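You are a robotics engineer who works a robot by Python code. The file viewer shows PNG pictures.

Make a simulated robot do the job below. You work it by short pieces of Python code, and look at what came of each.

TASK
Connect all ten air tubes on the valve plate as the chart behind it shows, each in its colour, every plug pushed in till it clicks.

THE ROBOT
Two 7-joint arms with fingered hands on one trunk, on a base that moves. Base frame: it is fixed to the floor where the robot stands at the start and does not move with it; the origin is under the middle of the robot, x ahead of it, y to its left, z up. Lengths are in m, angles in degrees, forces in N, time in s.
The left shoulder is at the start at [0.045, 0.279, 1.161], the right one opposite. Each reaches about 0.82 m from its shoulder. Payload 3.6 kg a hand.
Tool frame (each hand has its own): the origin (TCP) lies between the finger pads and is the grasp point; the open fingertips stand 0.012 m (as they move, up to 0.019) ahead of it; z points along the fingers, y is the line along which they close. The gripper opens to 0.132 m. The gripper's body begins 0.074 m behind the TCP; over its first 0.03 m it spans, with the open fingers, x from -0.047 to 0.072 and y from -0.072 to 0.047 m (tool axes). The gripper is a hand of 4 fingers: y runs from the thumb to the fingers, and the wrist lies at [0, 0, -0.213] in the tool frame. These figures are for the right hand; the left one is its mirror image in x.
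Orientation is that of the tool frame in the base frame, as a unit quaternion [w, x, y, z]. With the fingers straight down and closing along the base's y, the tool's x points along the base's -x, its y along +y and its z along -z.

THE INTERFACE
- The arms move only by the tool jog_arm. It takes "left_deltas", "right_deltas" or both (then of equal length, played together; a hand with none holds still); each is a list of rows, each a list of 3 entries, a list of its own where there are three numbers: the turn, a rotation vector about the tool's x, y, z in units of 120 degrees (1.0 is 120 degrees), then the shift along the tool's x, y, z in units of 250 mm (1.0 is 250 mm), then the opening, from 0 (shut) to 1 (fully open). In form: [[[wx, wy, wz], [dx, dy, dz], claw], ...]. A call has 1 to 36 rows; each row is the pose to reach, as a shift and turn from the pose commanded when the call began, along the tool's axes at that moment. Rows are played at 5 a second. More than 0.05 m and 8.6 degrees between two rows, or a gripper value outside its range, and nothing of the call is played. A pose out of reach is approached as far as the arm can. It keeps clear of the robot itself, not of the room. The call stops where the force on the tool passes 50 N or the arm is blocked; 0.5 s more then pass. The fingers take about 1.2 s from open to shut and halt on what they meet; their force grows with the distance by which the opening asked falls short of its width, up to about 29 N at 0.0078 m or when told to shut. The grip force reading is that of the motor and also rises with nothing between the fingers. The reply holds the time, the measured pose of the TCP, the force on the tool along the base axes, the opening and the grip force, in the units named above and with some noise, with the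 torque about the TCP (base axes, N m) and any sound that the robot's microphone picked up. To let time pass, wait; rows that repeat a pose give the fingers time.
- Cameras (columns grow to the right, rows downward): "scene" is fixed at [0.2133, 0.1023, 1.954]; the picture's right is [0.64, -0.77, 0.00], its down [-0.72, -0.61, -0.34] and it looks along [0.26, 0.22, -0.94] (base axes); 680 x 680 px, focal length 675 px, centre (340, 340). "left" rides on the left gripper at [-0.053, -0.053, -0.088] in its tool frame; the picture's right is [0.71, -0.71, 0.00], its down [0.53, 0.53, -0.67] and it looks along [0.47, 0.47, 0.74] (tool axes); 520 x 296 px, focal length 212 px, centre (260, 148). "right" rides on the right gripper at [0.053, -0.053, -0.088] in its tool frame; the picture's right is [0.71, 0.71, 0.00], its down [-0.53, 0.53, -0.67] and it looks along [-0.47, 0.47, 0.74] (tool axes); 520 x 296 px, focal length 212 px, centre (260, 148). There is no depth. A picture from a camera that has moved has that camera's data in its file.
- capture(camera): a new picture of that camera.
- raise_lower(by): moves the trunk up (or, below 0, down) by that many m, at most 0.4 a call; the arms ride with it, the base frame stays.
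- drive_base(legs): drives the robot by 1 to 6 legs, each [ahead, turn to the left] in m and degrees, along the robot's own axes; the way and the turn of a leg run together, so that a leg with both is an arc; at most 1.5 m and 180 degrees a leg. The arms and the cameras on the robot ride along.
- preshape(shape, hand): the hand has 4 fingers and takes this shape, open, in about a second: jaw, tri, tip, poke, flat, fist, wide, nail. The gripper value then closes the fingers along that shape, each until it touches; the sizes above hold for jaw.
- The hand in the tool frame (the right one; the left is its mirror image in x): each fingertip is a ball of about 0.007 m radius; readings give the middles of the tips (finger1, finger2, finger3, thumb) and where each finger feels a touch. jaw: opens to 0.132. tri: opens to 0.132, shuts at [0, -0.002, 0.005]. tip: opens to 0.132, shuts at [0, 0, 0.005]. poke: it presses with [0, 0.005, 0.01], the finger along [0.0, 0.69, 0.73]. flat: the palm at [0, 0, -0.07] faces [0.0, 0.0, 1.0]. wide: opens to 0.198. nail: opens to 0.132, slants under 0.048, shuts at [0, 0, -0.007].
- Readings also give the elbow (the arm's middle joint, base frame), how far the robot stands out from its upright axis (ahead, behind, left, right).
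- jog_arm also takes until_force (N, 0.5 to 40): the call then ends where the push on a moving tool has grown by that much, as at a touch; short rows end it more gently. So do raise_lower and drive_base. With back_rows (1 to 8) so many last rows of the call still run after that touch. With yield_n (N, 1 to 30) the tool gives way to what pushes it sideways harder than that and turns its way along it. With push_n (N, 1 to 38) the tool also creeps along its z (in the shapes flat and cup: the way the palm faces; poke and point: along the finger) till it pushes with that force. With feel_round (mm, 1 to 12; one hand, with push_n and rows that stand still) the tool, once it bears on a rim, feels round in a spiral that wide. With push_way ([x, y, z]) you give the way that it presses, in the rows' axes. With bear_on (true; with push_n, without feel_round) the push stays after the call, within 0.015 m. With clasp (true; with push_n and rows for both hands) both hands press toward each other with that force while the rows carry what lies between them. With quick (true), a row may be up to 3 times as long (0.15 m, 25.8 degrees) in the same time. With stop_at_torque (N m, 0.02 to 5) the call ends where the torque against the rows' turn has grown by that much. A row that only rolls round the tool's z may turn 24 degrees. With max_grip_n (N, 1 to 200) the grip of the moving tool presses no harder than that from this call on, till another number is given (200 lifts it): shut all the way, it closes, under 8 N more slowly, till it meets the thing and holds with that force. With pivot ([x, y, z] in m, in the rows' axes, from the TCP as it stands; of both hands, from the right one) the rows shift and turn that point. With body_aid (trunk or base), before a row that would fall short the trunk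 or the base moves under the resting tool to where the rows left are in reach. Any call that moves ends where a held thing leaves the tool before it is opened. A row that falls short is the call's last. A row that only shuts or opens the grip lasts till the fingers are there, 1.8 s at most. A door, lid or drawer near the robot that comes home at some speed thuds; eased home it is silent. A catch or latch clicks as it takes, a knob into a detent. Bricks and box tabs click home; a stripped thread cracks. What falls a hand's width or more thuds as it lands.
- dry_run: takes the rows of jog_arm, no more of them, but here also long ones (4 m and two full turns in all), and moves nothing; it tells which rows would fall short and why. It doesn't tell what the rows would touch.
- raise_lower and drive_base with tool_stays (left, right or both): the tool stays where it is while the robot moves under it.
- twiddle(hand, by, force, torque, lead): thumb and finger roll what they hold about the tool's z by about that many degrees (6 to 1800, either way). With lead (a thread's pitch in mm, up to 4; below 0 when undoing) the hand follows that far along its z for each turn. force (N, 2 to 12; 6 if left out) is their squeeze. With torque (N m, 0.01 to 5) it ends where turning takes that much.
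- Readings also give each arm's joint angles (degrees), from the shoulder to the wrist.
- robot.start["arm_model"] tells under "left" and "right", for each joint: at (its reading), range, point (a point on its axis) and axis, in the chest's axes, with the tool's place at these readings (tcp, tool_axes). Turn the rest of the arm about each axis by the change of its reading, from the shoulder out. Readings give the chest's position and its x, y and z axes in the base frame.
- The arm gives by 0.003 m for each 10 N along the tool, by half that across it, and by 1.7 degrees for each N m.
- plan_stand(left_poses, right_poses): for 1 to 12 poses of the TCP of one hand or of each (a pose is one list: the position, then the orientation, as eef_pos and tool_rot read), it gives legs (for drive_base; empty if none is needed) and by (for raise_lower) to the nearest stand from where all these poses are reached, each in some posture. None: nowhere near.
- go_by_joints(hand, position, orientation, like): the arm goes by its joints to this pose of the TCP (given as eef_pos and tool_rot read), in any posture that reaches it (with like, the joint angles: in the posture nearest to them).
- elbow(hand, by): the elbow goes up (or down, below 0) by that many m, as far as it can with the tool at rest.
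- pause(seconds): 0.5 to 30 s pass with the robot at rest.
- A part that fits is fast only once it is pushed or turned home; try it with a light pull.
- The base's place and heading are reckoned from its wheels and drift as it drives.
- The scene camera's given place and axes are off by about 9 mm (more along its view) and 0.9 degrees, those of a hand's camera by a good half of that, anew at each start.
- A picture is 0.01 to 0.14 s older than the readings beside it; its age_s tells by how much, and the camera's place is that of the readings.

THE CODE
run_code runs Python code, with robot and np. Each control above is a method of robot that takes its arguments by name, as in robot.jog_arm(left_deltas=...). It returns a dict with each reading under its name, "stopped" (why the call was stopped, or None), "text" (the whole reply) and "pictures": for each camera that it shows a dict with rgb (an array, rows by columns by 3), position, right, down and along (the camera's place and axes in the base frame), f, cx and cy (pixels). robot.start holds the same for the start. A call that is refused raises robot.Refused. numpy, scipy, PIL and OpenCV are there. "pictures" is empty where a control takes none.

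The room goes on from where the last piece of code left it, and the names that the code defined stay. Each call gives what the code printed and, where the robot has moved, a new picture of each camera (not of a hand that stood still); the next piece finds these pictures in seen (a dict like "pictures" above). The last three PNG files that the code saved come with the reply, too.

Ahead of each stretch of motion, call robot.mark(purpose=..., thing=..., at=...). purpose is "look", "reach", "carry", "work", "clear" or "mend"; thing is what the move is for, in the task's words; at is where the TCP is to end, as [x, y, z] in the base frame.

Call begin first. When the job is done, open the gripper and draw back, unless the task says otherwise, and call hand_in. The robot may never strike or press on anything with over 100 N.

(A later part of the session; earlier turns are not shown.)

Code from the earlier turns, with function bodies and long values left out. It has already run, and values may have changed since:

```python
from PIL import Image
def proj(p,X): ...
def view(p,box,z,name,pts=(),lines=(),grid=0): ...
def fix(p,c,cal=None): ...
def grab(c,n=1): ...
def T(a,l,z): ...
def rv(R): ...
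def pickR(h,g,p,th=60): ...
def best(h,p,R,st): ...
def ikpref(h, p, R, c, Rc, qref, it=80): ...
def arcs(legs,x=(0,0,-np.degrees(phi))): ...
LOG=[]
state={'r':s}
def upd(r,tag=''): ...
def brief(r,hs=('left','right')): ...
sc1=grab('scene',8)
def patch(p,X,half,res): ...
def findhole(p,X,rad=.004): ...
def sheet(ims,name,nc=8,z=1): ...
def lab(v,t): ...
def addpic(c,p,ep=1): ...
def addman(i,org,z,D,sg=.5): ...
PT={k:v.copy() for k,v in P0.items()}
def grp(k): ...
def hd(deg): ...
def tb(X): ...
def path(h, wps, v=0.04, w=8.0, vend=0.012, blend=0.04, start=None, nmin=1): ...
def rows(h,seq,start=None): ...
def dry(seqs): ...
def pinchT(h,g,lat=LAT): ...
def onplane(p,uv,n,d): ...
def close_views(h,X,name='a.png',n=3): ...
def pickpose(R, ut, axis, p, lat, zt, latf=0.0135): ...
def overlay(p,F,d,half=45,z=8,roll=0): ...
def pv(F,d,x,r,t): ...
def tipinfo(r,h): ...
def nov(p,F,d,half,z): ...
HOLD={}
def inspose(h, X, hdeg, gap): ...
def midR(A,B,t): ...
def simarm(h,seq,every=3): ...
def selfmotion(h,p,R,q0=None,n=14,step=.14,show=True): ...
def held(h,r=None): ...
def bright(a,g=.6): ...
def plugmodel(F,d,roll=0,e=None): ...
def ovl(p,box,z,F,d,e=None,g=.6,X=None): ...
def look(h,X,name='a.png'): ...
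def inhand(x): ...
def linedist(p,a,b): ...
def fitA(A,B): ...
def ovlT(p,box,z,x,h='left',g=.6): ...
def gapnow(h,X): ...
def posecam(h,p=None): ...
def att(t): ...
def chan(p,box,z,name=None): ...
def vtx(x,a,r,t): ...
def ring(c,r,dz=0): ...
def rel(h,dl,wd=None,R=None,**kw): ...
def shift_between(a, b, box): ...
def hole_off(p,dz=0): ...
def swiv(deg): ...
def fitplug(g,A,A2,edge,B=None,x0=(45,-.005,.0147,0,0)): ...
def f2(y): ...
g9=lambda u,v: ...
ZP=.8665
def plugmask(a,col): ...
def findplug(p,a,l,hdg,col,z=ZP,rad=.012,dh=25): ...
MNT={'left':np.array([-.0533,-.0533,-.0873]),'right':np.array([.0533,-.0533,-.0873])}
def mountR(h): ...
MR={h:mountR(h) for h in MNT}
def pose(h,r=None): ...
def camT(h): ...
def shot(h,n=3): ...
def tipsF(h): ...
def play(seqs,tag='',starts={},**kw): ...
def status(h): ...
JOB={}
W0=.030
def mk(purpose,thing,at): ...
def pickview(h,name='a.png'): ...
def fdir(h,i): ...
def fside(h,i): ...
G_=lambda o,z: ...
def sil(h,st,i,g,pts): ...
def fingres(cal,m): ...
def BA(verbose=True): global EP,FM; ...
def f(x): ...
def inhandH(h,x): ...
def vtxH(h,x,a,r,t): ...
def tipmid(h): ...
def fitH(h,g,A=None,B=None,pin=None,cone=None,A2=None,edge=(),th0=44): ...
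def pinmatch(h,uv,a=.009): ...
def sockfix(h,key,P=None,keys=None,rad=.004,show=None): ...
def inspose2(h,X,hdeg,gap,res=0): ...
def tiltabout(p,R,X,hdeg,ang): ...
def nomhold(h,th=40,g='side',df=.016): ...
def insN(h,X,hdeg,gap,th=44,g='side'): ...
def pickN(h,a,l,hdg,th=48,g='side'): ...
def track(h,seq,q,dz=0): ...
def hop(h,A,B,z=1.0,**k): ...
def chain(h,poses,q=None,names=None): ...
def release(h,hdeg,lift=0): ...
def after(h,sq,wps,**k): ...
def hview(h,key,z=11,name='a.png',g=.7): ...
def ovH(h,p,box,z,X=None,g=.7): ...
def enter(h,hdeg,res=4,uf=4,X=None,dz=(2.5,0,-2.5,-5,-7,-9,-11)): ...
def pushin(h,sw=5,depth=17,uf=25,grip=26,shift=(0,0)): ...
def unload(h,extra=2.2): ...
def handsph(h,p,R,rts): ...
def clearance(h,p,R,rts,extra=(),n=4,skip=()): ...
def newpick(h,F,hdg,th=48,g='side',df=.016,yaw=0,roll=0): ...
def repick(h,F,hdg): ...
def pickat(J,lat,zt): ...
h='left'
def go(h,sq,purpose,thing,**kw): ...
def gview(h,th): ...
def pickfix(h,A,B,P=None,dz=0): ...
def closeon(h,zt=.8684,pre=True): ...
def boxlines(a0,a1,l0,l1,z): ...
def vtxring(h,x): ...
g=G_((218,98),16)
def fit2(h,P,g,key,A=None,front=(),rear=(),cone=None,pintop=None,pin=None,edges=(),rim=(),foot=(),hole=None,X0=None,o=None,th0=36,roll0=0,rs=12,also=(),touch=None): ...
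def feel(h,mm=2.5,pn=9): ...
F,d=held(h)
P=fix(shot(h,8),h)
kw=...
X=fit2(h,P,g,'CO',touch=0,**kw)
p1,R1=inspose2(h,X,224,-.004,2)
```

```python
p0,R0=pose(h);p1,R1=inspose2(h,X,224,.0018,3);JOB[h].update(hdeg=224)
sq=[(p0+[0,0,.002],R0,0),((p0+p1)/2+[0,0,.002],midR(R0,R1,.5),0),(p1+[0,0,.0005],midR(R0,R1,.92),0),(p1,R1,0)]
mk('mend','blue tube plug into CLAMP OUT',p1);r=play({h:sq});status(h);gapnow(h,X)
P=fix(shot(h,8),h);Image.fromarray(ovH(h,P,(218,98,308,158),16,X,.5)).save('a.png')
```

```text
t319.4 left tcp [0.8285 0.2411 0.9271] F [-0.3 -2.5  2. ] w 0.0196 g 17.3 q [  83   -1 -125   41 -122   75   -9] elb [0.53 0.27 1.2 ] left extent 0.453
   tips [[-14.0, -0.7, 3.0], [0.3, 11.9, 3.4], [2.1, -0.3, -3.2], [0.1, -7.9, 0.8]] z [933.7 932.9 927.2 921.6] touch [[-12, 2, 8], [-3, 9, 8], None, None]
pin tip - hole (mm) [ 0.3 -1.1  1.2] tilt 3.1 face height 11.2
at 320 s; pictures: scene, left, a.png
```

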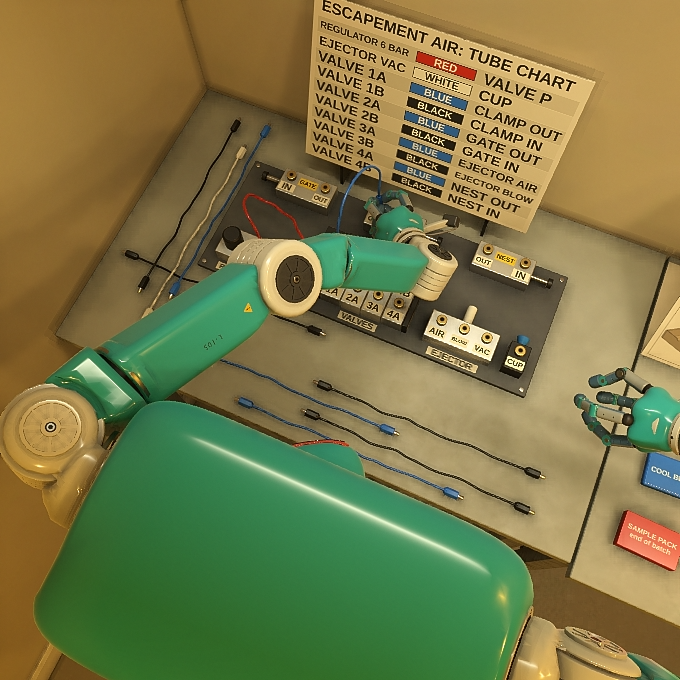

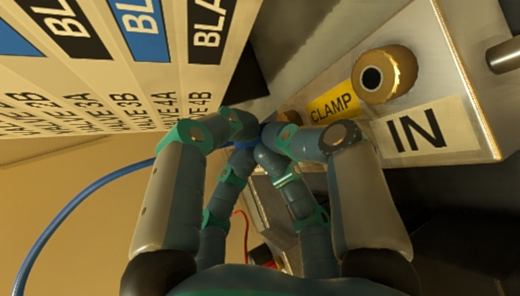

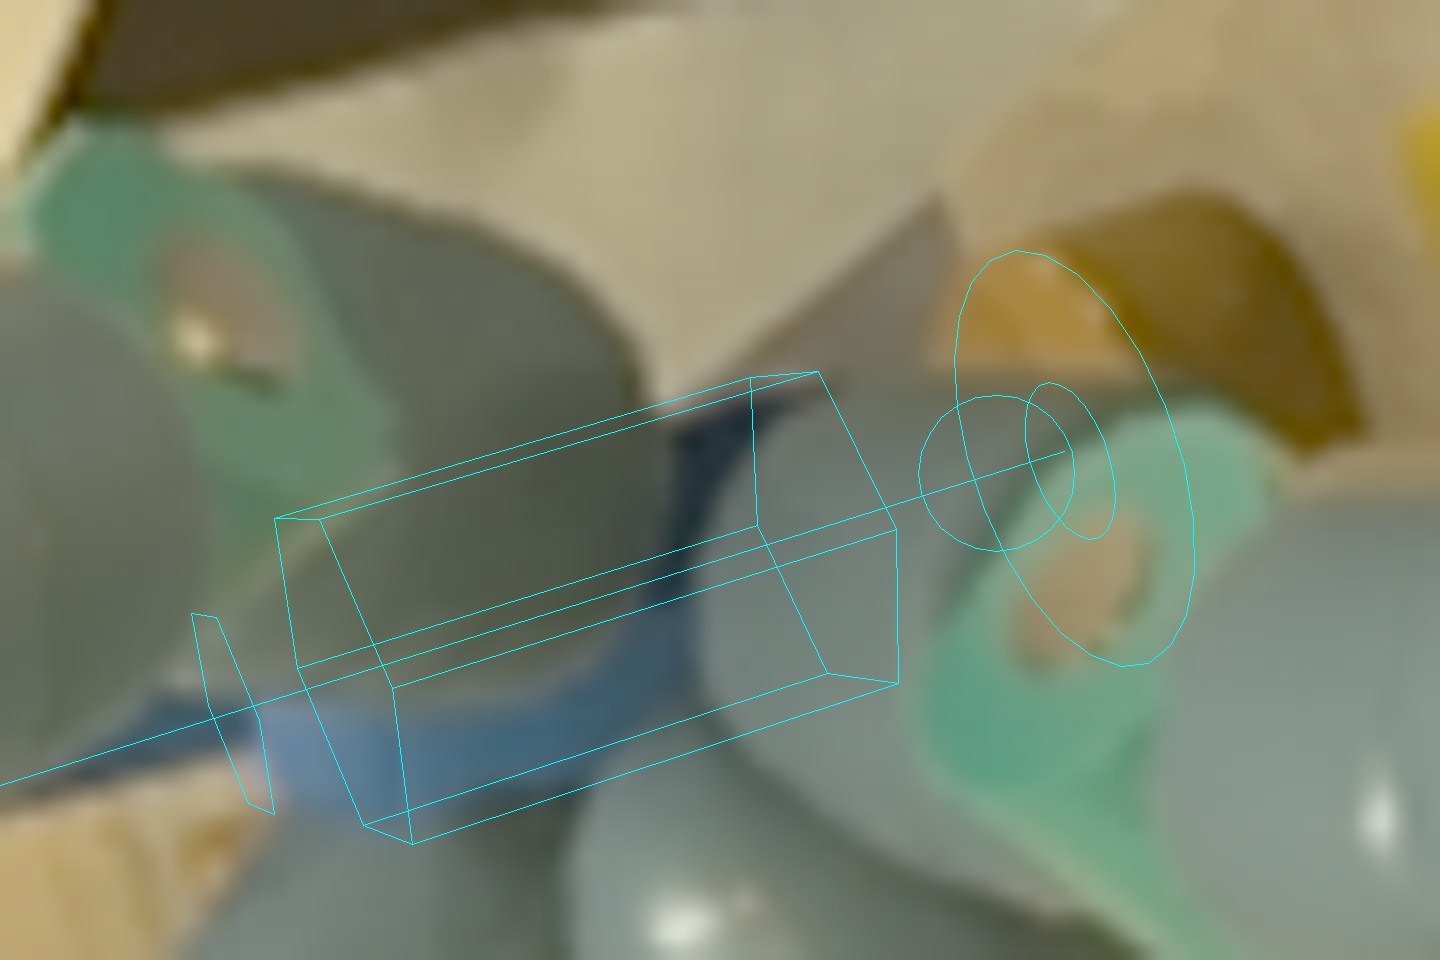

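```python
r=rel(h,[(0,0,2),(0,0,3.5),(0,0,3.5),(0,0,3.5)]);status(h);gapnow(h,X)
P=fix(shot(h,10),h);view(dict(rgb=bright(np.asarray(P['rgb']),.5)),(218,98,308,158),16,'a.png')
```

```text
>> stopped in row 4 (left hand): the held thing left the tool; the commanded pose is now the measured one
t320.8 left tcp [0.8298 0.2426 0.9299] F [ 0.2 -0.4 -0.1] w 0.0196 g 17.0 q [  84   -1 -125   42 -122   75   -9] elb [0.53 0.28 1.21] left extent 0.453
   tips [[-14.0, -0.7, 3.0], [0.3, 11.9, 3.4], [2.1, -0.3, -3.2], [0.1, -7.9, 0.8]] z [936.4 935.6 929.9 924.4] touch [[-12, 3, 8], [-3, 10, 8], None, None]
pin tip - hole (mm) [1.6 0.4 3.9] tilt 3.2 face height 13.9
at 323 s; pictures: scene, a.png
```

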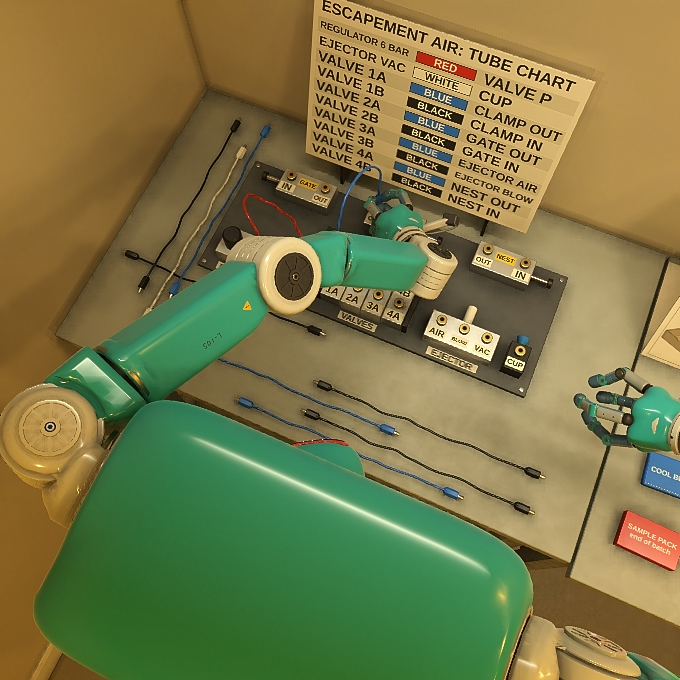

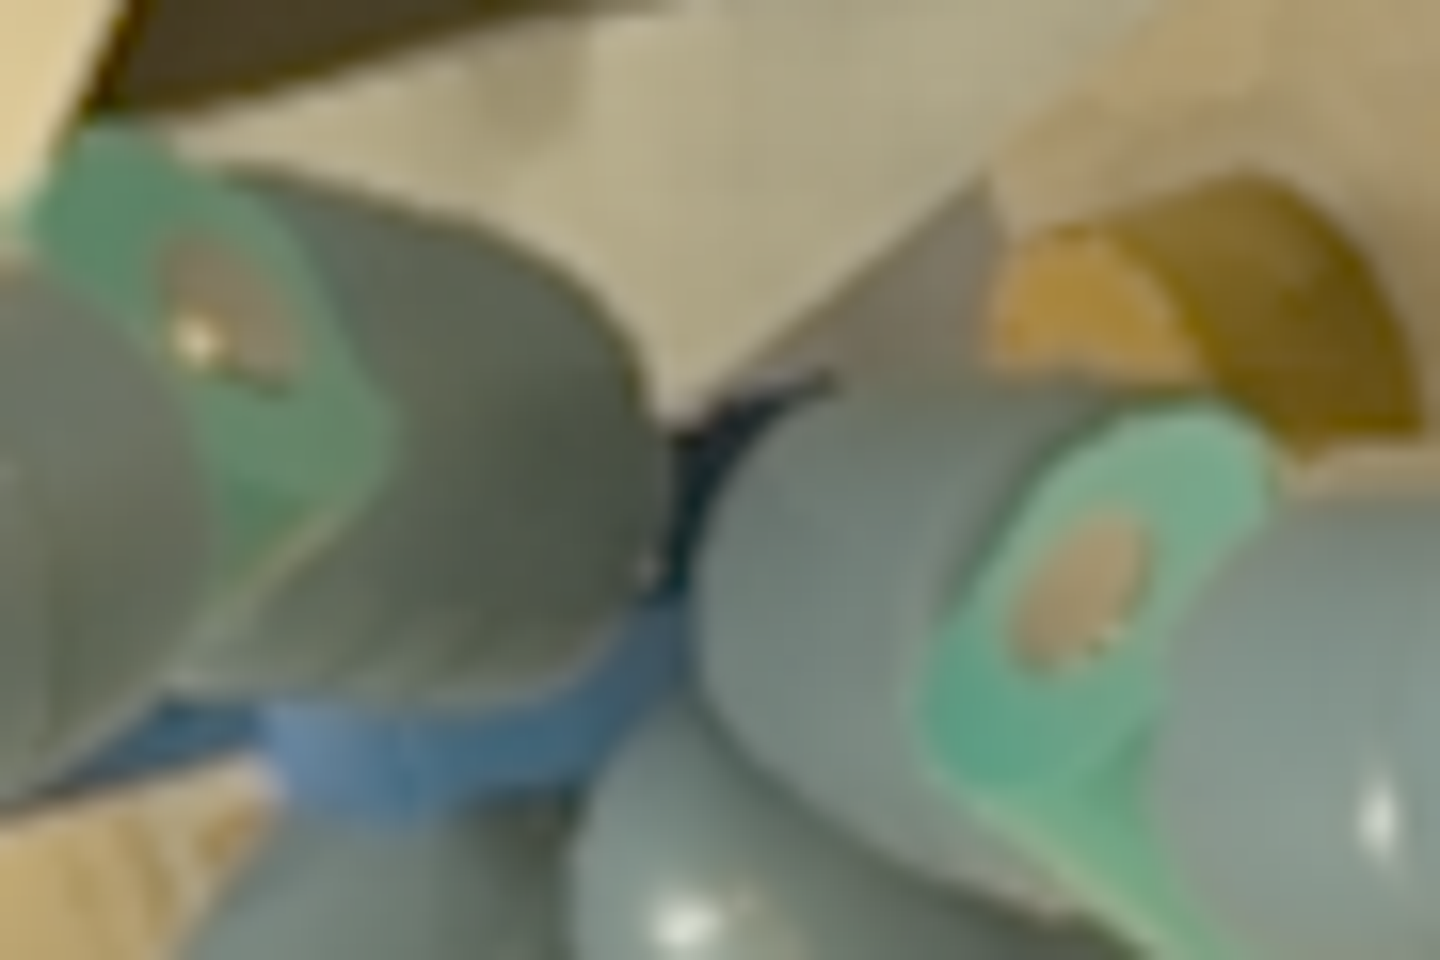

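```python
kw=dict(A=(405,822),front=[(180,(838,378))],cone=(252,715),edges=[(60,(570,785)),(180,(700,418)),(120,(670,602))],rim=[(985,340),(1010,265),(1080,228),(1150,265),(1200,345)],foot=[(1250,175),(1340,235),(1395,330),(1420,420)],also=['CI'],th0=26)
X=fit2(h,P,g,'CO',touch=.002,**kw);X=fit2(h,P,g,'CO',**kw)
print(tb(P['position']-X).round(4))
sheet([ovH(h,P,(218,98,308,158),12,X,.5),findhole(P,PT['CI'])[2]],'a.png',2)
```

```text
theta 22.6 u 4.0 z 13.7 w -0.8 (tips -0.9) roll 5.4 yaw -1.8 | pinch 15.8 behind the face, 4.8 over the axis socket [-0.2  1.4  2.1] rms 0.87 max 2.4
pin tip - hole (mm) [-0.9 -1.1  2.6] tilt 6.2 face height 12.5
theta 22.9 u 3.9 z 13.5 w -0.9 (tips -0.9) roll 5.6 yaw -1.4 | pinch 15.8 behind the face, 4.5 over the axis socket [-0.2  1.6  1.9] rms 0.88 max 2.5
pin tip - hole (mm) [-1.  -1.4  2.8] tilt 5.8 face height 12.8
[-0.0099 -0.1173  0.065 ]
at 323 s; pictures: none, as the robot has not moved
```

```python
p1,R1=inspose2(h,X,224,-.004,4);print(clearance(h,p1,R1,[.0135,.0135,.005,.006],skip=['CO']))
v=enter(h,224,4,uf=3.5,dz=(1.5,0,-2,-4,-6,-8,-10))
P=fix(shot(h,8),h);Image.fromarray(ovH(h,P,(218,98,308,158),16,X,.5)).save('a.png')
```

```text
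[('clamp', 4.1, 'f4.2.0'), ('coil', 4.7, 'f3.2.0'), ('valve', 7.7, 'f3.2.0'), ('CI', 8.4, 'f4.2.0')]
  >> stopped in row 4 (left hand): the force on the tool changed by as much as was asked; the commanded pose now lies on the row's line, as far along as the tool got
t324.9 left tcp [0.829  0.2439 0.9287] F [ 0.5 -0.9  2.3] w 0.0195 g 16.9 q [  83   -2 -126   40 -123   75   -8] elb [0.53 0.27 1.2 ] left extent 0.454
   tips [[-13.7, 0.5, 2.7], [0.3, 11.9, 3.4], [2.1, -0.3, -3.2], [0.1, -7.9, 0.8]] z [936.3 934.7 928.7 923.2] touch [[-12, 3, 7], [-3, 10, 8], None, None]
pin tip - hole (mm) [-1.3  0.4  2. ] tilt 3.9 face height 12.0
at 327 s; pictures: scene, a.png
```

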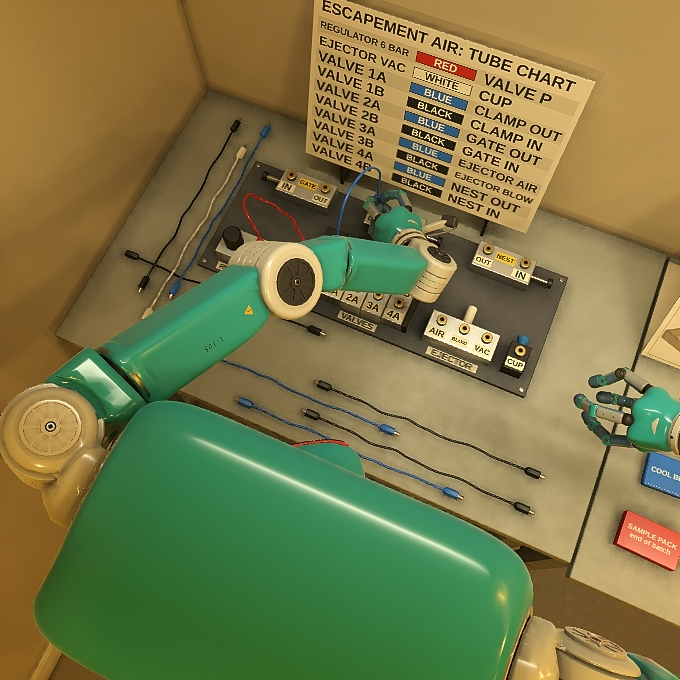

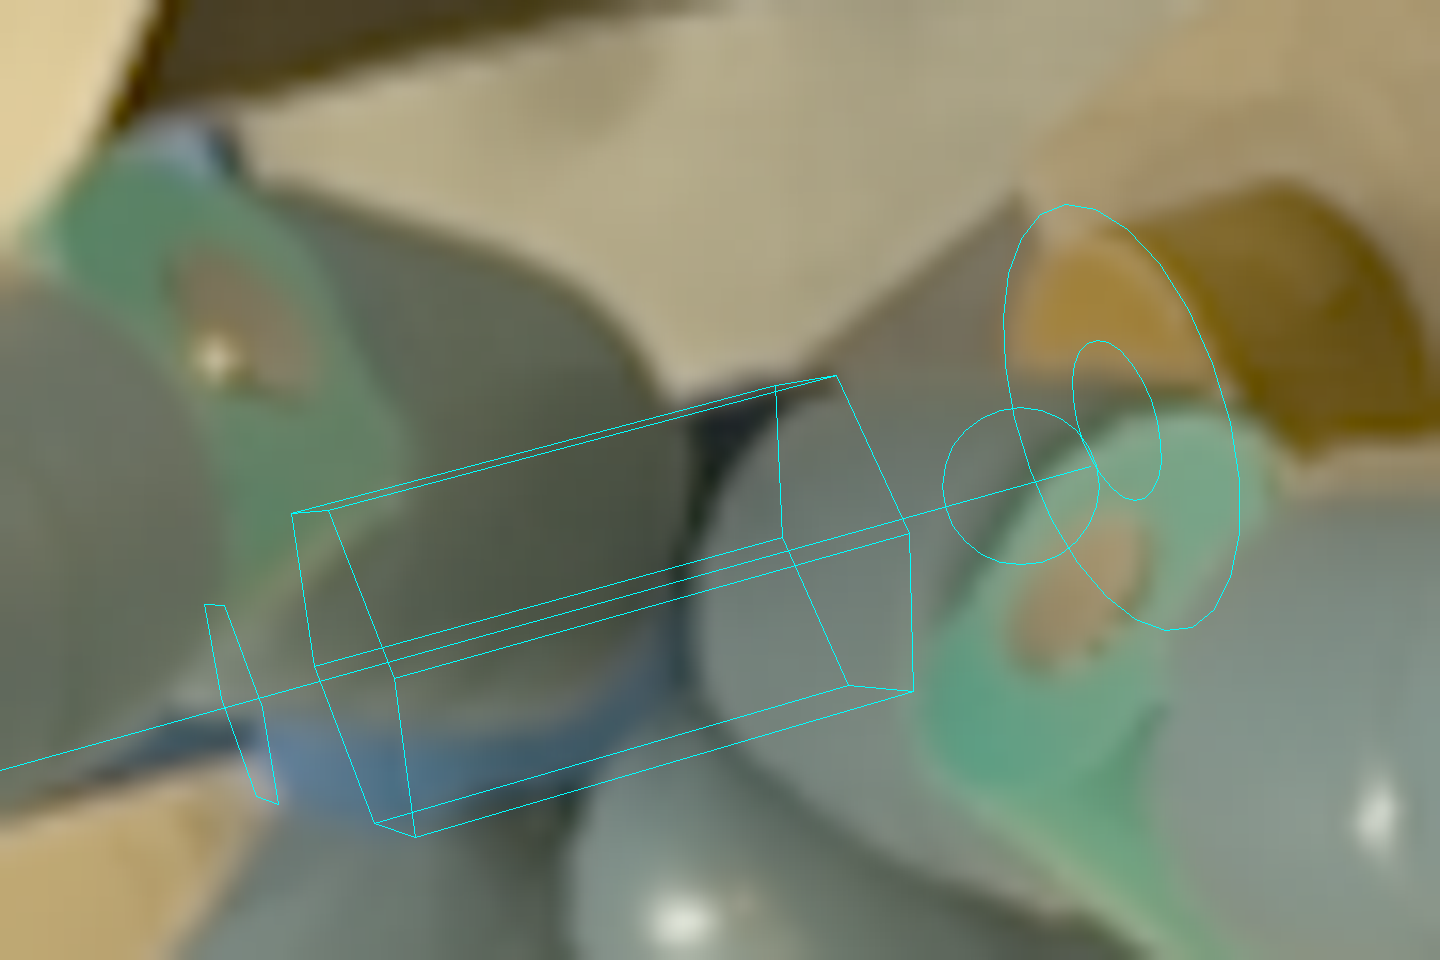

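```python
P=fix(shot(h,14),h);im=np.asarray(P['rgb'],float)
view(dict(rgb=bright(im,.5)),(218,98,308,158),16,'a.png')
sc=fix(grab('scene',14),'scene');uv=proj(sc,PT['CO']).astype(int);bs=(uv[0]-20,uv[1]-32,uv[0]+22,uv[1]+12);print(bs)
F,d=held(h);s1=fix(sc1,'scene')
sheet([ovl(sc,bs,14,F,d,X=PT['CO'],g=.7),ovl(sc,bs,14,None,d,g=.7),ovl(s1,bs,14,None,d,X=PT['CO'],g=.7)],'b.png',3)
```

```text
(np.int64(359), np.int64(175), np.int64(401), np.int64(219))
at 335 s; pictures: a.png, b.png
```

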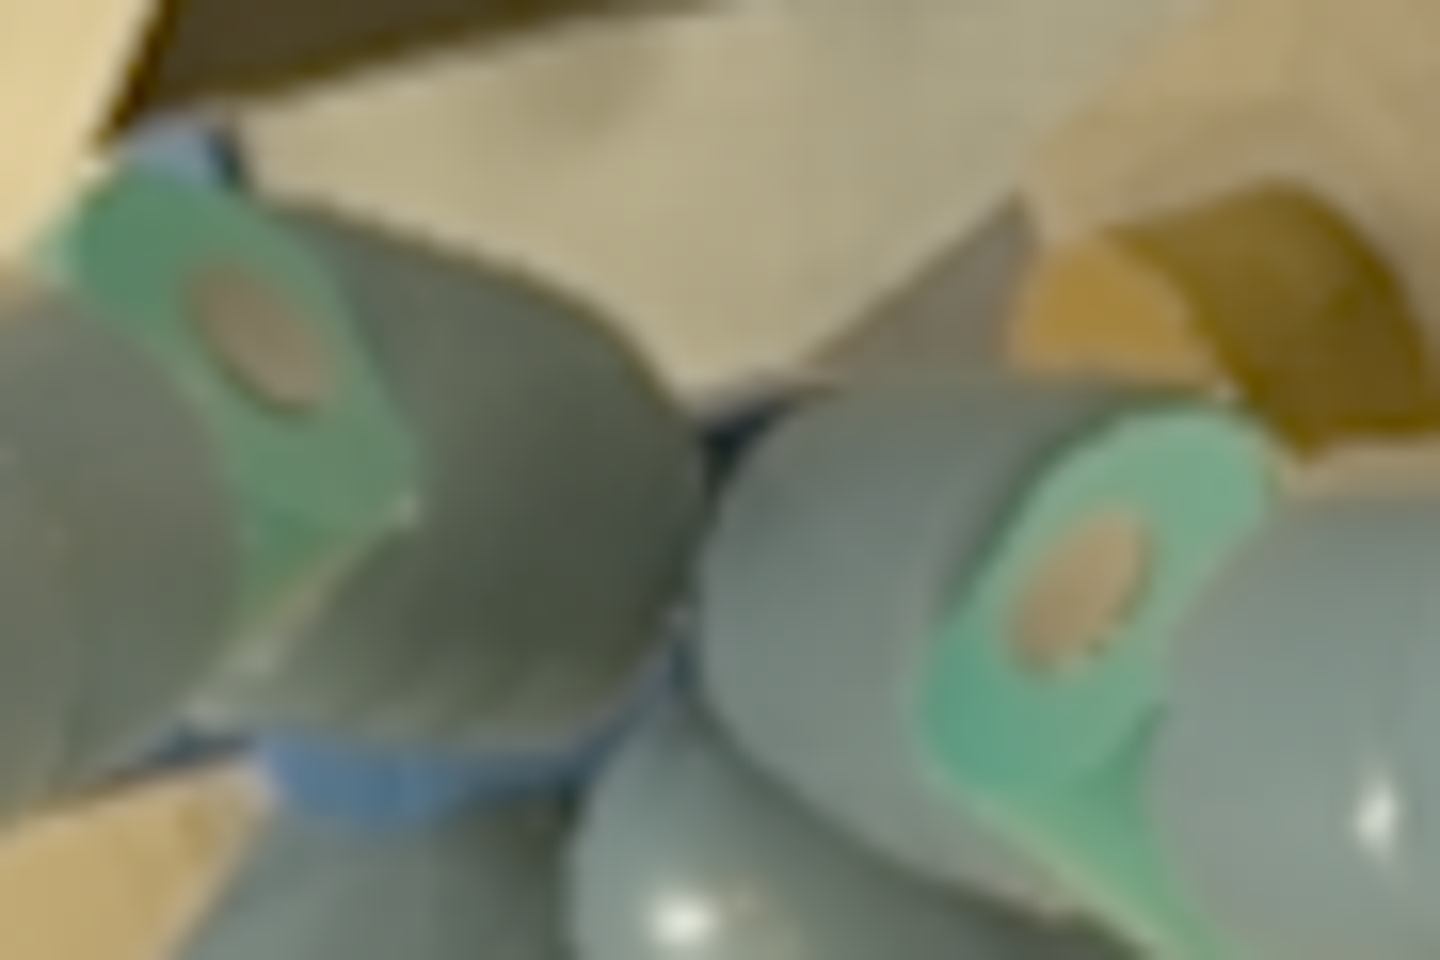

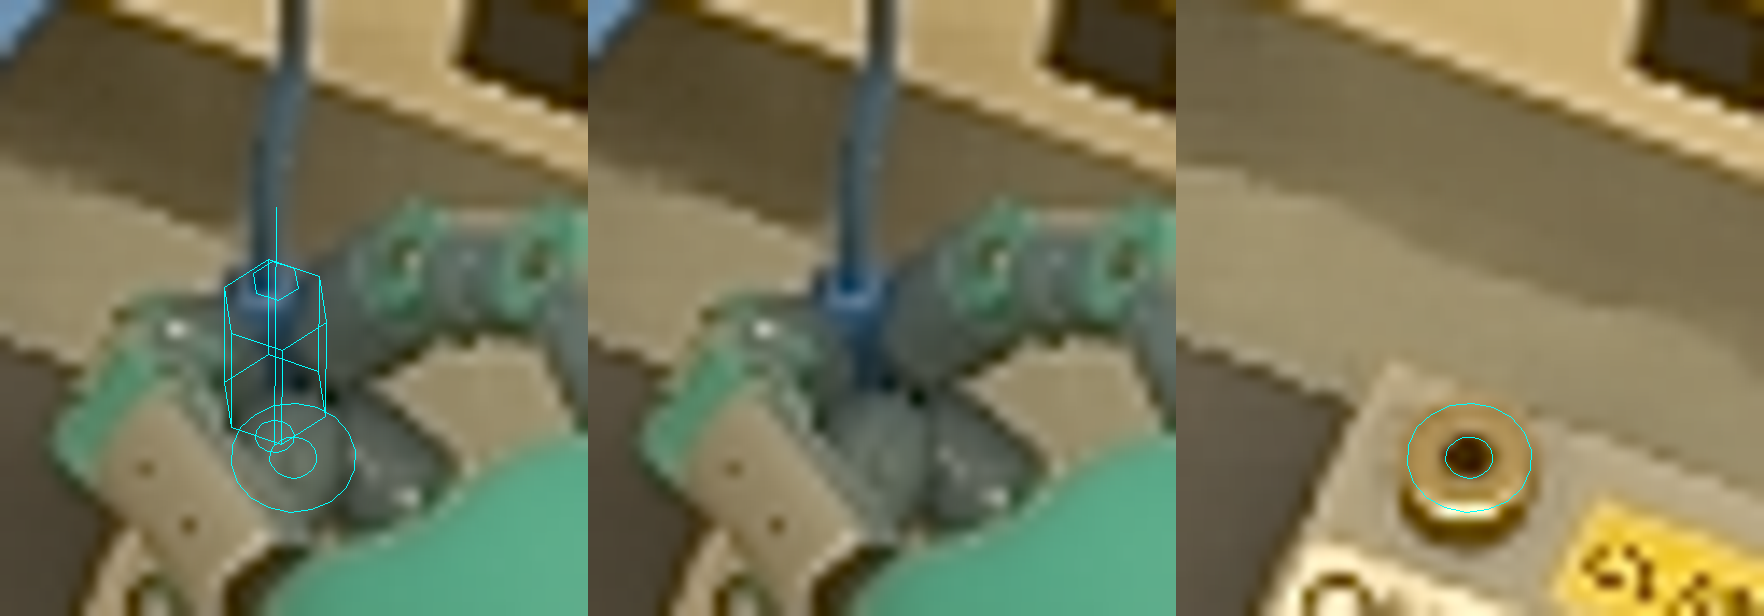

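```python
gs=G_(bs[:2],14)
kw=dict(A=(385,828),front=[(180,(835,383))],cone=(245,725),edges=[(60,(560,782)),(180,(760,405))],rim=[(1012,340),(1040,265),(1105,230),(1170,270),(1220,360)],foot=[(1280,183),(1360,245),(1410,330),(1435,420)],also=['CI'],th0=26)
tipmid_=tipmid;tipmid=lambda h_:(-.0083,.003,0.)
X=fit2(h,P,g,'CO',touch=0,**kw)
X=fit2(h,P,g,'CO',touch=0,o=(sc,gs(293,457),gs(265,291)),**kw)
tipmid=tipmid_
print((proj(sc,PT['CO']+[0,0,.034])-bs[:2])*14,tb(held(h)[1]).round(3))
```

```text
theta 19.0 u 4.0 z 14.3 w 0.2 (tips 0.0) roll 11.3 yaw -4.0 | pinch 15.3 behind the face, 6.6 over the axis socket [-1.6 -0.1  2.6] rms 1.07 max 2.2
pin tip - hole (mm) [-0.4  2.6  1. ] tilt 8.3 face height 10.9
theta 19.8 u 4.1 z 13.9 w -0.0 (tips 0.0) roll 12.6 yaw -3.1 | pinch 15.3 behind the face, 6.0 over the axis socket [-1.6 -0.1  2.6] rms 1.07 max 2.5
pin tip - hole (mm) [-0.5  2.4  1.1] tilt 7.2 face height 11.0
[300.9465 312.8155] [-0.066 -0.105 -0.992]
at 335 s; pictures: none, as the robot has not moved
```

```python
p0,R0=pose(h);p1,R1=inspose2(h,X,224,0,5);print(clearance(h,p1-[0,0,.005],R1,[.0125,.0125,.005,.006],skip=['CO']),tb(p1-p0)*1000)
sq=[(p0+[0,0,.003],R0,0),(p1+[0,0,.0032],R1,0)]+[(p1+[0,0,z/1000],R1,0) for z in(2.5,0,-2.5,-5,-7,-9)]
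r=play({h:sq[:3]},max_grip_n=12)
r=rel(h,[(0,0,-2.5),(0,0,-5),(0,0,-7.5),(0,0,-9.5),(0,0,-11.5)],until_force=3.5);status(h);gapnow(h,X)
P=fix(shot(h,2),h);Image.fromarray(ovH(h,P,(218,98,308,158),16,X,.5)).save('a.png')
```

```text
[('clamp', 1.5, 'f4.2.0'), ('coil', 3.3, 'f3.2.0'), ('valve', 6.3, 'f3.2.0'), ('CI', 7.4, 'f4.2.0')] [ 0.3742 -3.2016 -1.436 ]
  >> stopped in row 3 (left hand): the force on the tool changed by as much as was asked; the commanded pose now lies on the row's line, as far along as the tool got
t339.4 left tcp [0.8293 0.2413 0.9275] F [0.3 0.5 0.4] w 0.0188 g 11.7 q [  82   -4 -127   37 -123   76  -10] elb [0.52 0.26 1.19] left extent 0.455
   tips [[-11.1, 0.2, 2.7], [0.5, 12.5, 3.6], [1.7, -0.5, -2.3], [-0.1, -9.3, 1.1]] z [933.2 934.1 927.1 920.8] touch [[-10, 3, 5], [-3, 11, 8], None, None]
pin tip - hole (mm) [-0.1  0.5  0.2] tilt 5.1 face height 10.1
at 340 s; pictures: scene, a.png
```

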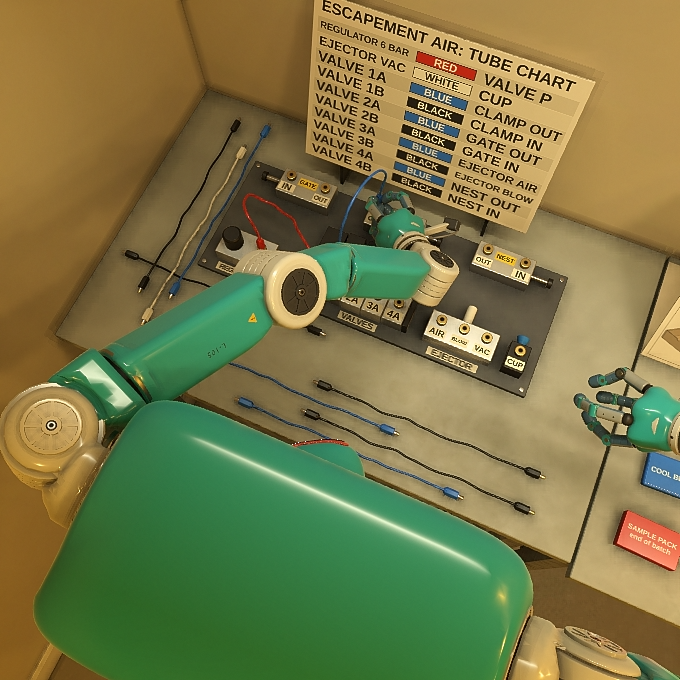

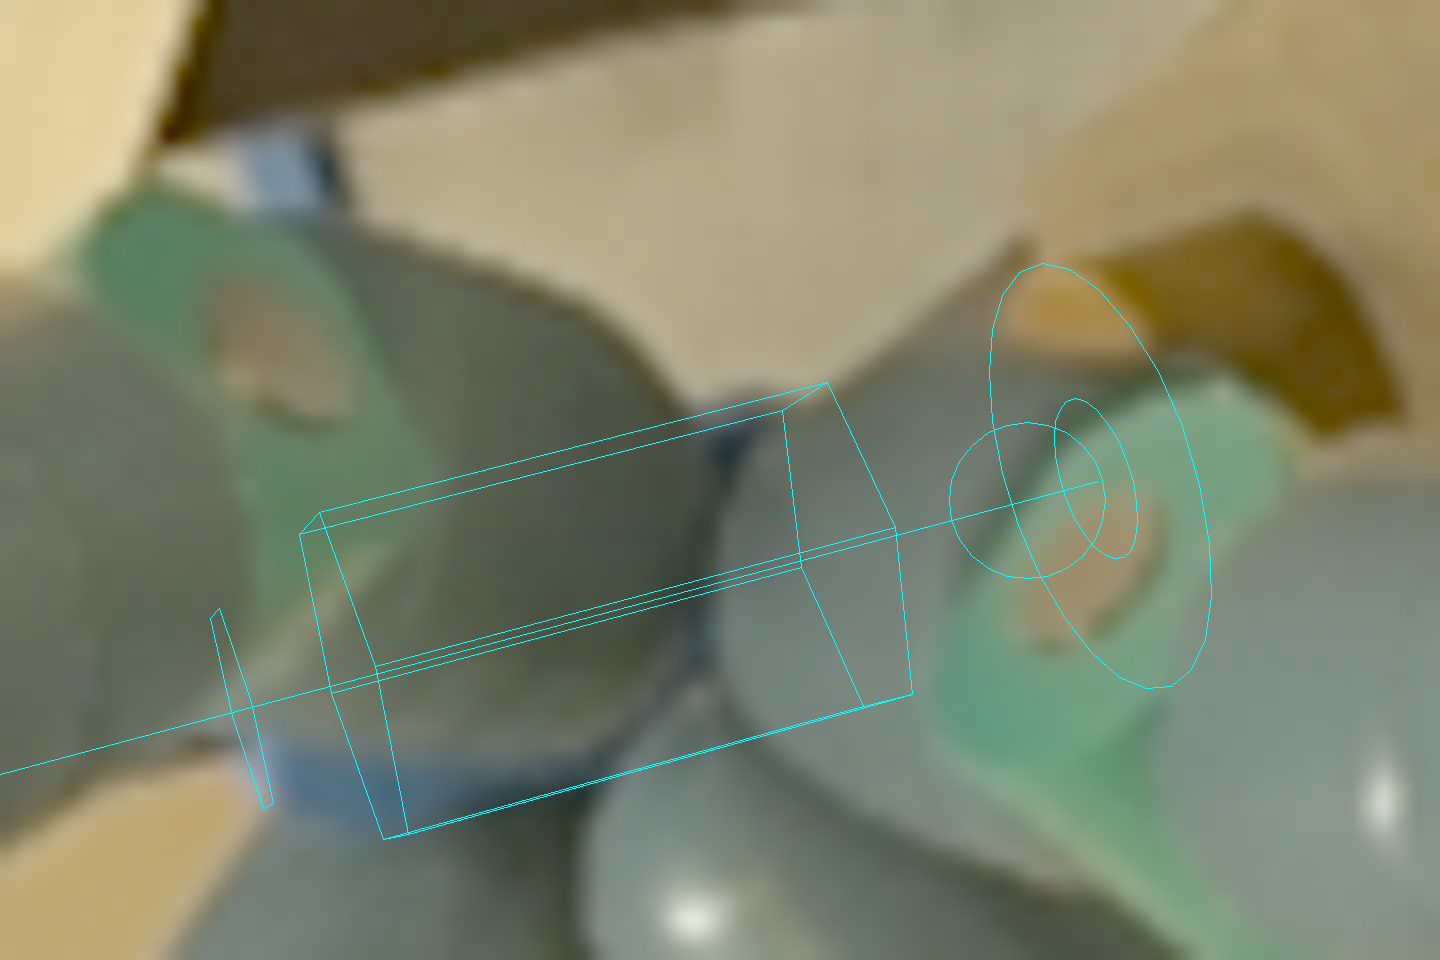

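```python
import copy
def withlog(t,hh,fn):
    global pose
    r_=[e[1] for e in LOG if abs(e[1]['time_s']-t)<.06][0];old=state['r'];oh=copy.deepcopy(HOLD[hh]);oj=dict(JOB[hh]);state['r']=r_
    try:
        p0,R0=pose(hh);R=R0@MR[hh];P_=fix(dict(position=p0+R0@MNT[hh],right=R[:,0],down=R[:,1],along=R[:,2],f=212,cx=260,cy=148),hh);fn(P_)
    finally:state['r']=old;HOLD[hh]=oh;JOB[hh]=oj
gP=G_((225,90),11)
withlog(151.5,'left',lambda P_:fit2('left',P_,gP,'P',A=(190,683),front=[(180,(420,322))],cone=(58,622),edges=[(120,(375,505))],rim=[(470,280),(490,210),(545,183),(610,215),(660,290)],foot=[(665,148),(730,185),(775,270)]))
withlog(154.4,'left',lambda P_:fit2('left',P_,gP,'P',A=(185,683),front=[(180,(420,322))],cone=(55,622),edges=[(120,(375,505))],rim=[(435,300),(455,240),(510,212),(575,245),(625,320)],foot=[(640,168),(700,205),(740,290)]))
Pp=fix(seen['scene'],'scene') if 'scene' in seen else None
uv=proj(Pp,PT['CO']).astype(int);F,d=held(h)
sheet([ovl(Pp,bs,14,F,d,X=PT['CO'],g=.7),ovl(Pp,bs,14,None,d,g=.7)],'b.png',2)
```

```text
theta 40.1 u -1.1 z 16.5 w -1.2 (tips -1.0) roll -9.6 yaw -3.1 | pinch 14.0 behind the face, 4.4 over the axis socket [ 0.4 -1.6  1.5] rms 0.70 max 1.3
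pin tip - hole (mm) [-0.1  1.2  1.7] tilt 2.6 face height 11.7
theta 39.7 u -1.2 z 16.5 w -1.3 (tips -1.0) roll -10.8 yaw -3.4 | pinch 14.3 behind the face, 4.2 over the axis socket [-0.2 -0.7  2.1] rms 0.80 max 1.8
pin tip - hole (mm) [ 0.6  2.2 -2. ] tilt 3.0 face height 8.0
at 340 s; pictures: b.png
```

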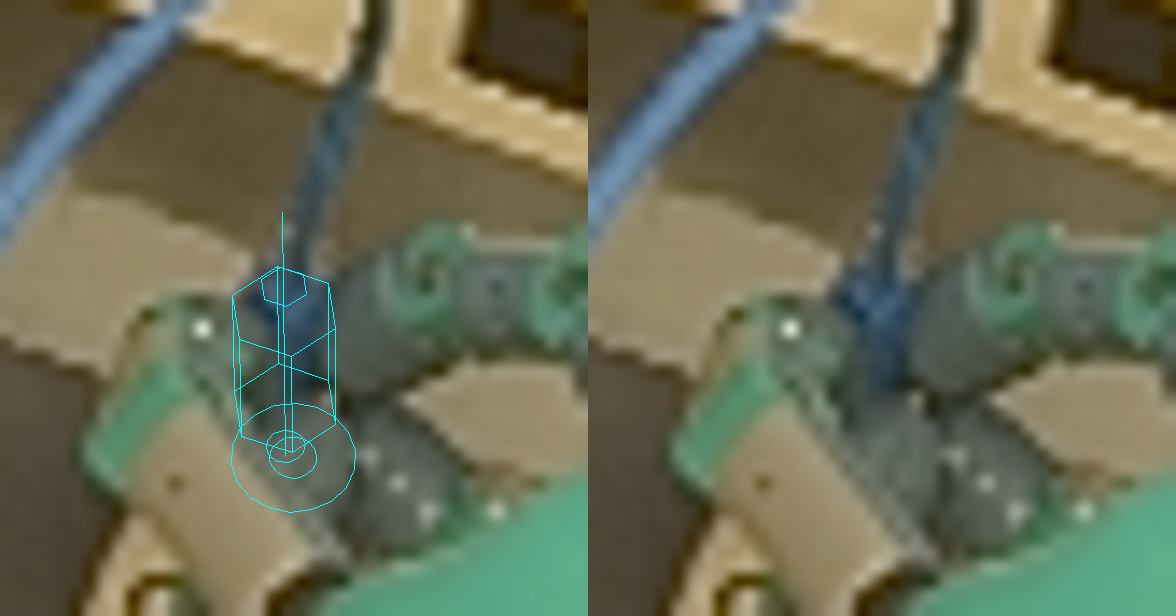

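```python
wv=tb(hd(134))
def probe(v):
    r=rel(h,[v,v,v]);f_=tb(np.array(r.get('left_mean force',r['left_wrist_force'])));print(v,'F',f_.round(2),'side',(f_@wv).round(2),'along h',(f_@tb(hd(224))).round(2),tb(pose(h,r)[0]).round(4),r['left_fingertips'][:2])
probe((wv[0]*1.2,wv[1]*1.2,-1.3))
probe((-wv[0]*2.4,-wv[1]*2.4,0))
```

```text
(np.float64(-0.8335900445507968), np.float64(0.8632077604063813), -1.3) F [ 0.53 -0.07  2.63] side -0.42 along h -0.33 [0.8284 0.2411 0.9277] [[-0.012, 0.0001, 0.0031], [0.0005, 0.0125, 0.0036]]
(np.float64(1.6671800891015935), np.float64(-1.7264155208127625), 0) F [0.16 0.45 3.2 ] side 0.21 along h -0.43 [0.8309 0.2405 0.9283] [[-0.011, 0.0001, 0.0027], [0.0005, 0.0125, 0.0036]]
at 344 s; pictures: scene
```

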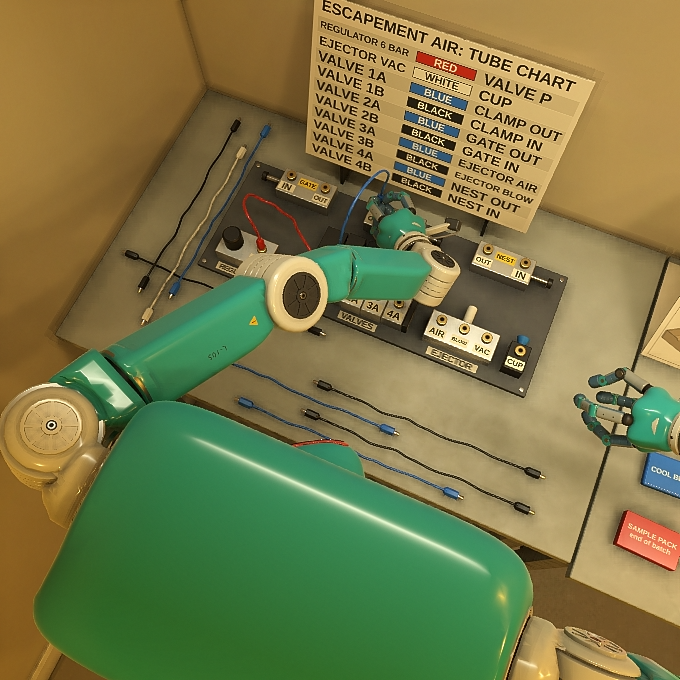

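```python
P2=fix(shot(h,3),h)
sheet([view(dict(rgb=bright(np.asarray(Q_['rgb']),.5)),(218,100,312,156),10,None) for Q_ in(P,P2)]+[view(dict(rgb=bright(np.asarray(Q_['rgb']),.7)),(360,172,402,215),13,None) for Q_ in(Pp,seen['scene'])],'a.png',2)
```

```text
at 347 s; pictures: a.png
```

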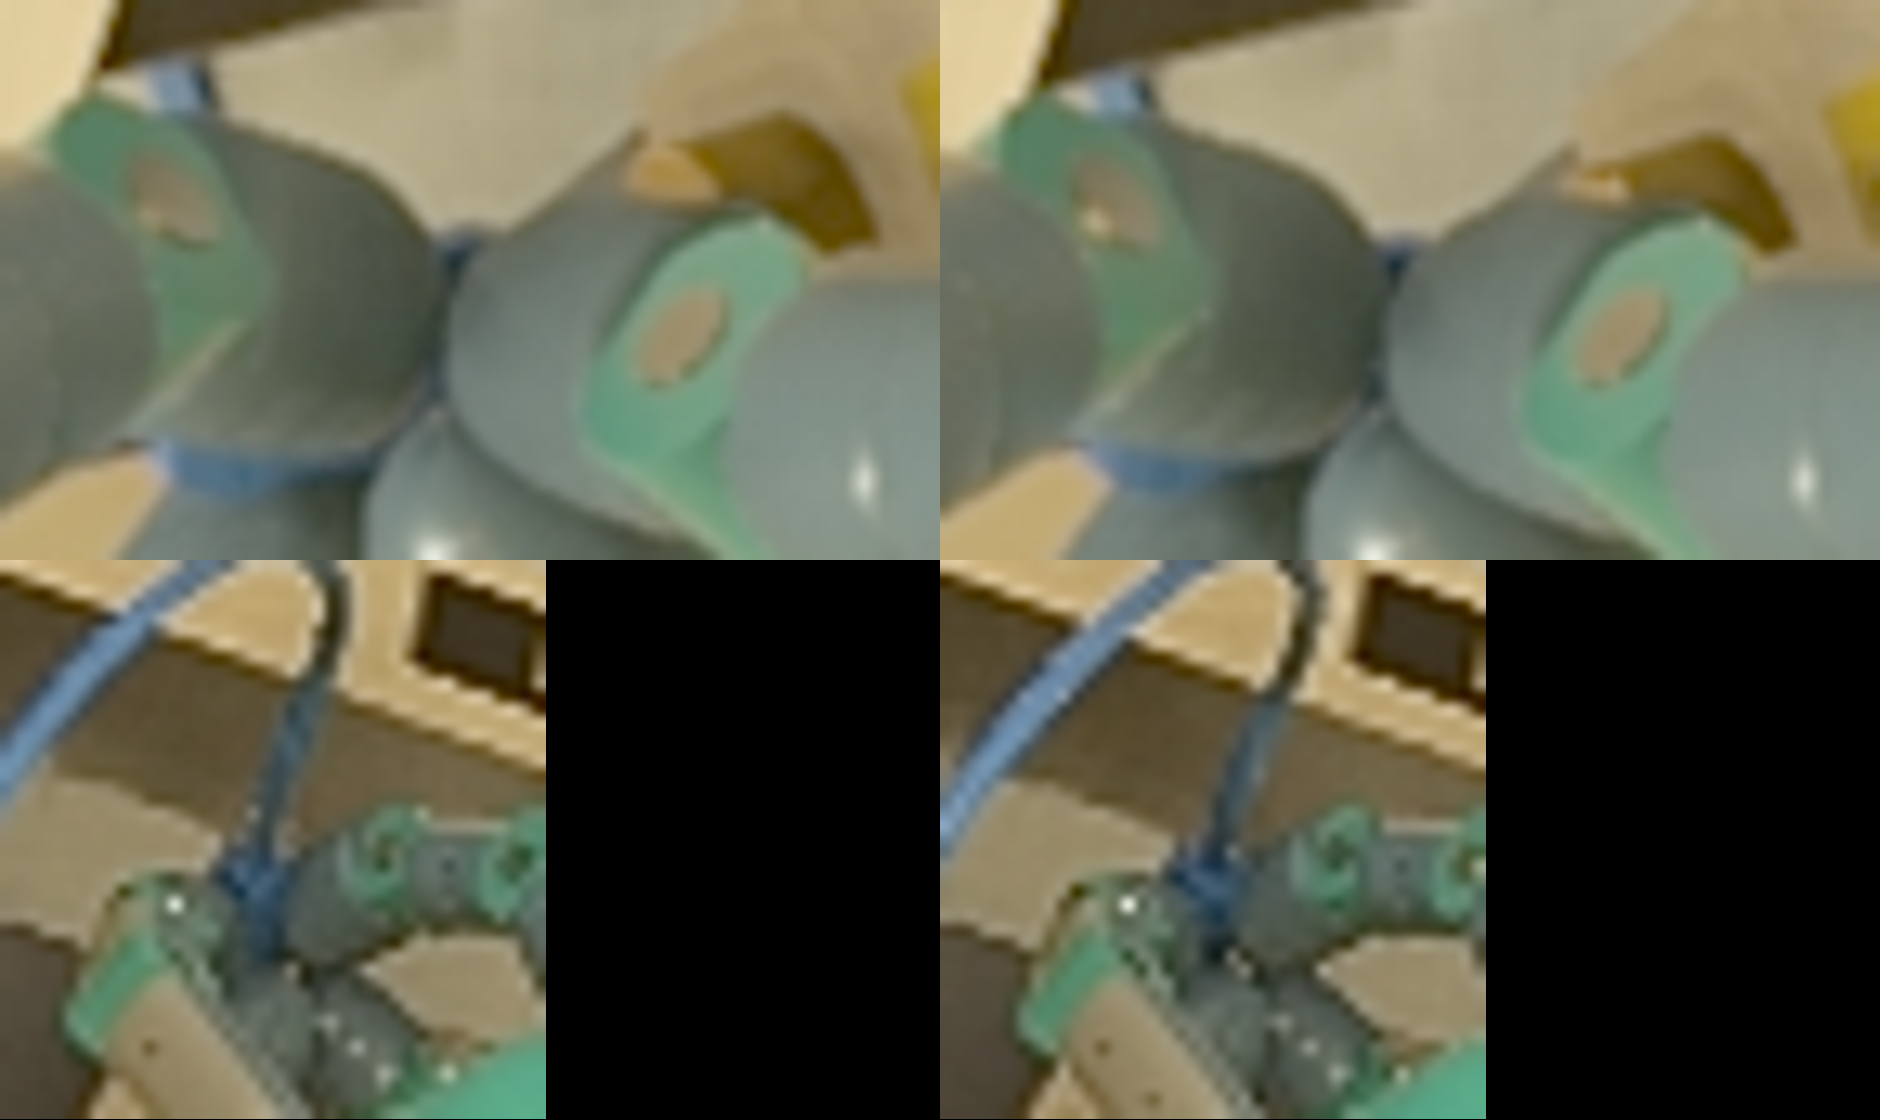

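```python
p0,R0=pose(h);Rd=pickR(h,'side',hd(246),36);Hh=HOLD[h]
pd_=T(.550,.040,ZP+.0045)-Rd@(Hh['F']-Hh['d']*.016);print(tb(pd_),clearance(h,pd_,Rd,[.022]*4))
sq=path(h,[(p0+[0,0,.03],R0,0),(T(.75,.16,1.0),midR(R0,Rd,.25),0),(T(.60,.06,.98),midR(R0,Rd,.8),0),(pd_+[0,0,.03],Rd,0),(pd_,Rd,0)])
r=go(h,sq,'mend','blue tube, second plug',max_grip_n=10)
```

```text
[0.5492 0.0361 0.8843] [('table', 4.0, 'f1.0.0'), ('plate', 24.0, 'f1.2.0'), ('ejector', 38.7, 'f1.2.0'), ('AIR', 43.3, 'cam')]
rows 17 err 0.0 margins [ 64.  22.  24.  42.  39.  35. 157.] elbow l 0.274 0.381
t352.6 left tcp [0.5505 0.035  0.8841] F [ 0.5 -0.7 -0.4] w 0.0188 g 10.0 q [ 63  22 -84  85 -86  47  -5] elb [0.52 0.41 1.15] left extent 0.477
   tips [[-10.9, 0.3, 2.6], [-0.2, 12.4, 2.8], [4.0, 0.2, -2.0], [-0.1, -9.3, 1.1]] z [877.3 876.6 887.3 887. ] touch [[-10, 3, 7], [-3, 11, 7], None, None]
at 353 s; pictures: scene, left
```

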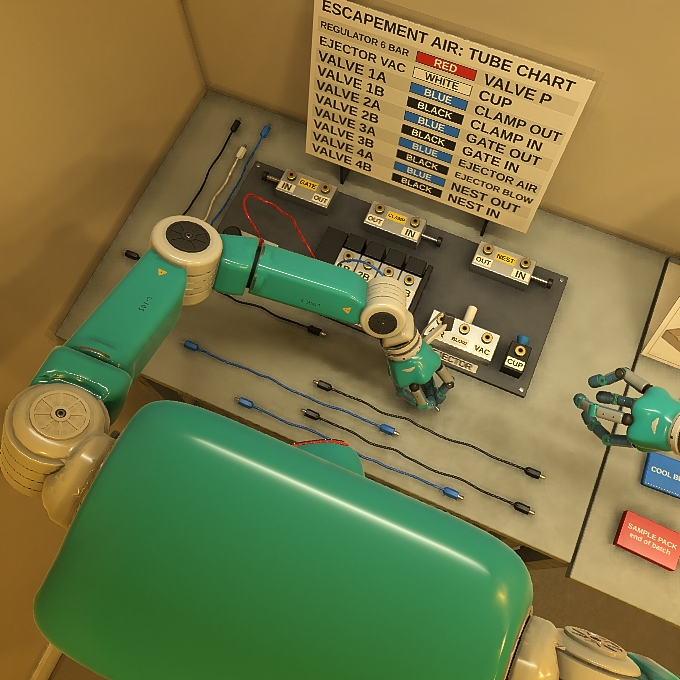

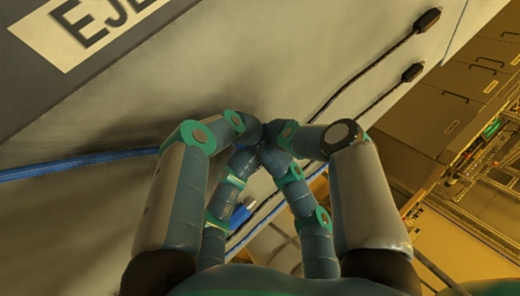

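```python
p0,R0=pose(h);F=T(.550,.040,ZP)+hd(246)*.016;J=newpick(h,F,246,48,'side',.016)
p1=pickat(J,.0155,.8725)
sq=[(p0-[0,0,.002],R0,0),(p0-[0,0,.002],R0,.022),(p0+(p1-p0)*.2,R0,W0),((p0+p1)/2+[0,0,.001],midR(R0,J['R'],.5),W0),(p1,J['R'],W0)]
mk('mend','blue tube, second plug',p1);r=play({h:sq},max_grip_n=7);status(h);pickview(h)
```

```text
t354.6 left tcp [0.5492 0.0377 0.8873] F [-0.4  0.   0.8] w 0.0309 g 0.0 q [ 55  24 -77  82 -76  47 -22] elb [0.5  0.44 1.11] left extent 0.497
   tips [[-21.8, 0.0, 5.0], [0.0, 22.4, 5.1], [20.7, -0.3, 5.1], [0.3, -20.7, 5.1]] z [872.5 872.  894.9 895. ] touch []
at 355 s; pictures: scene, left, a.png
```

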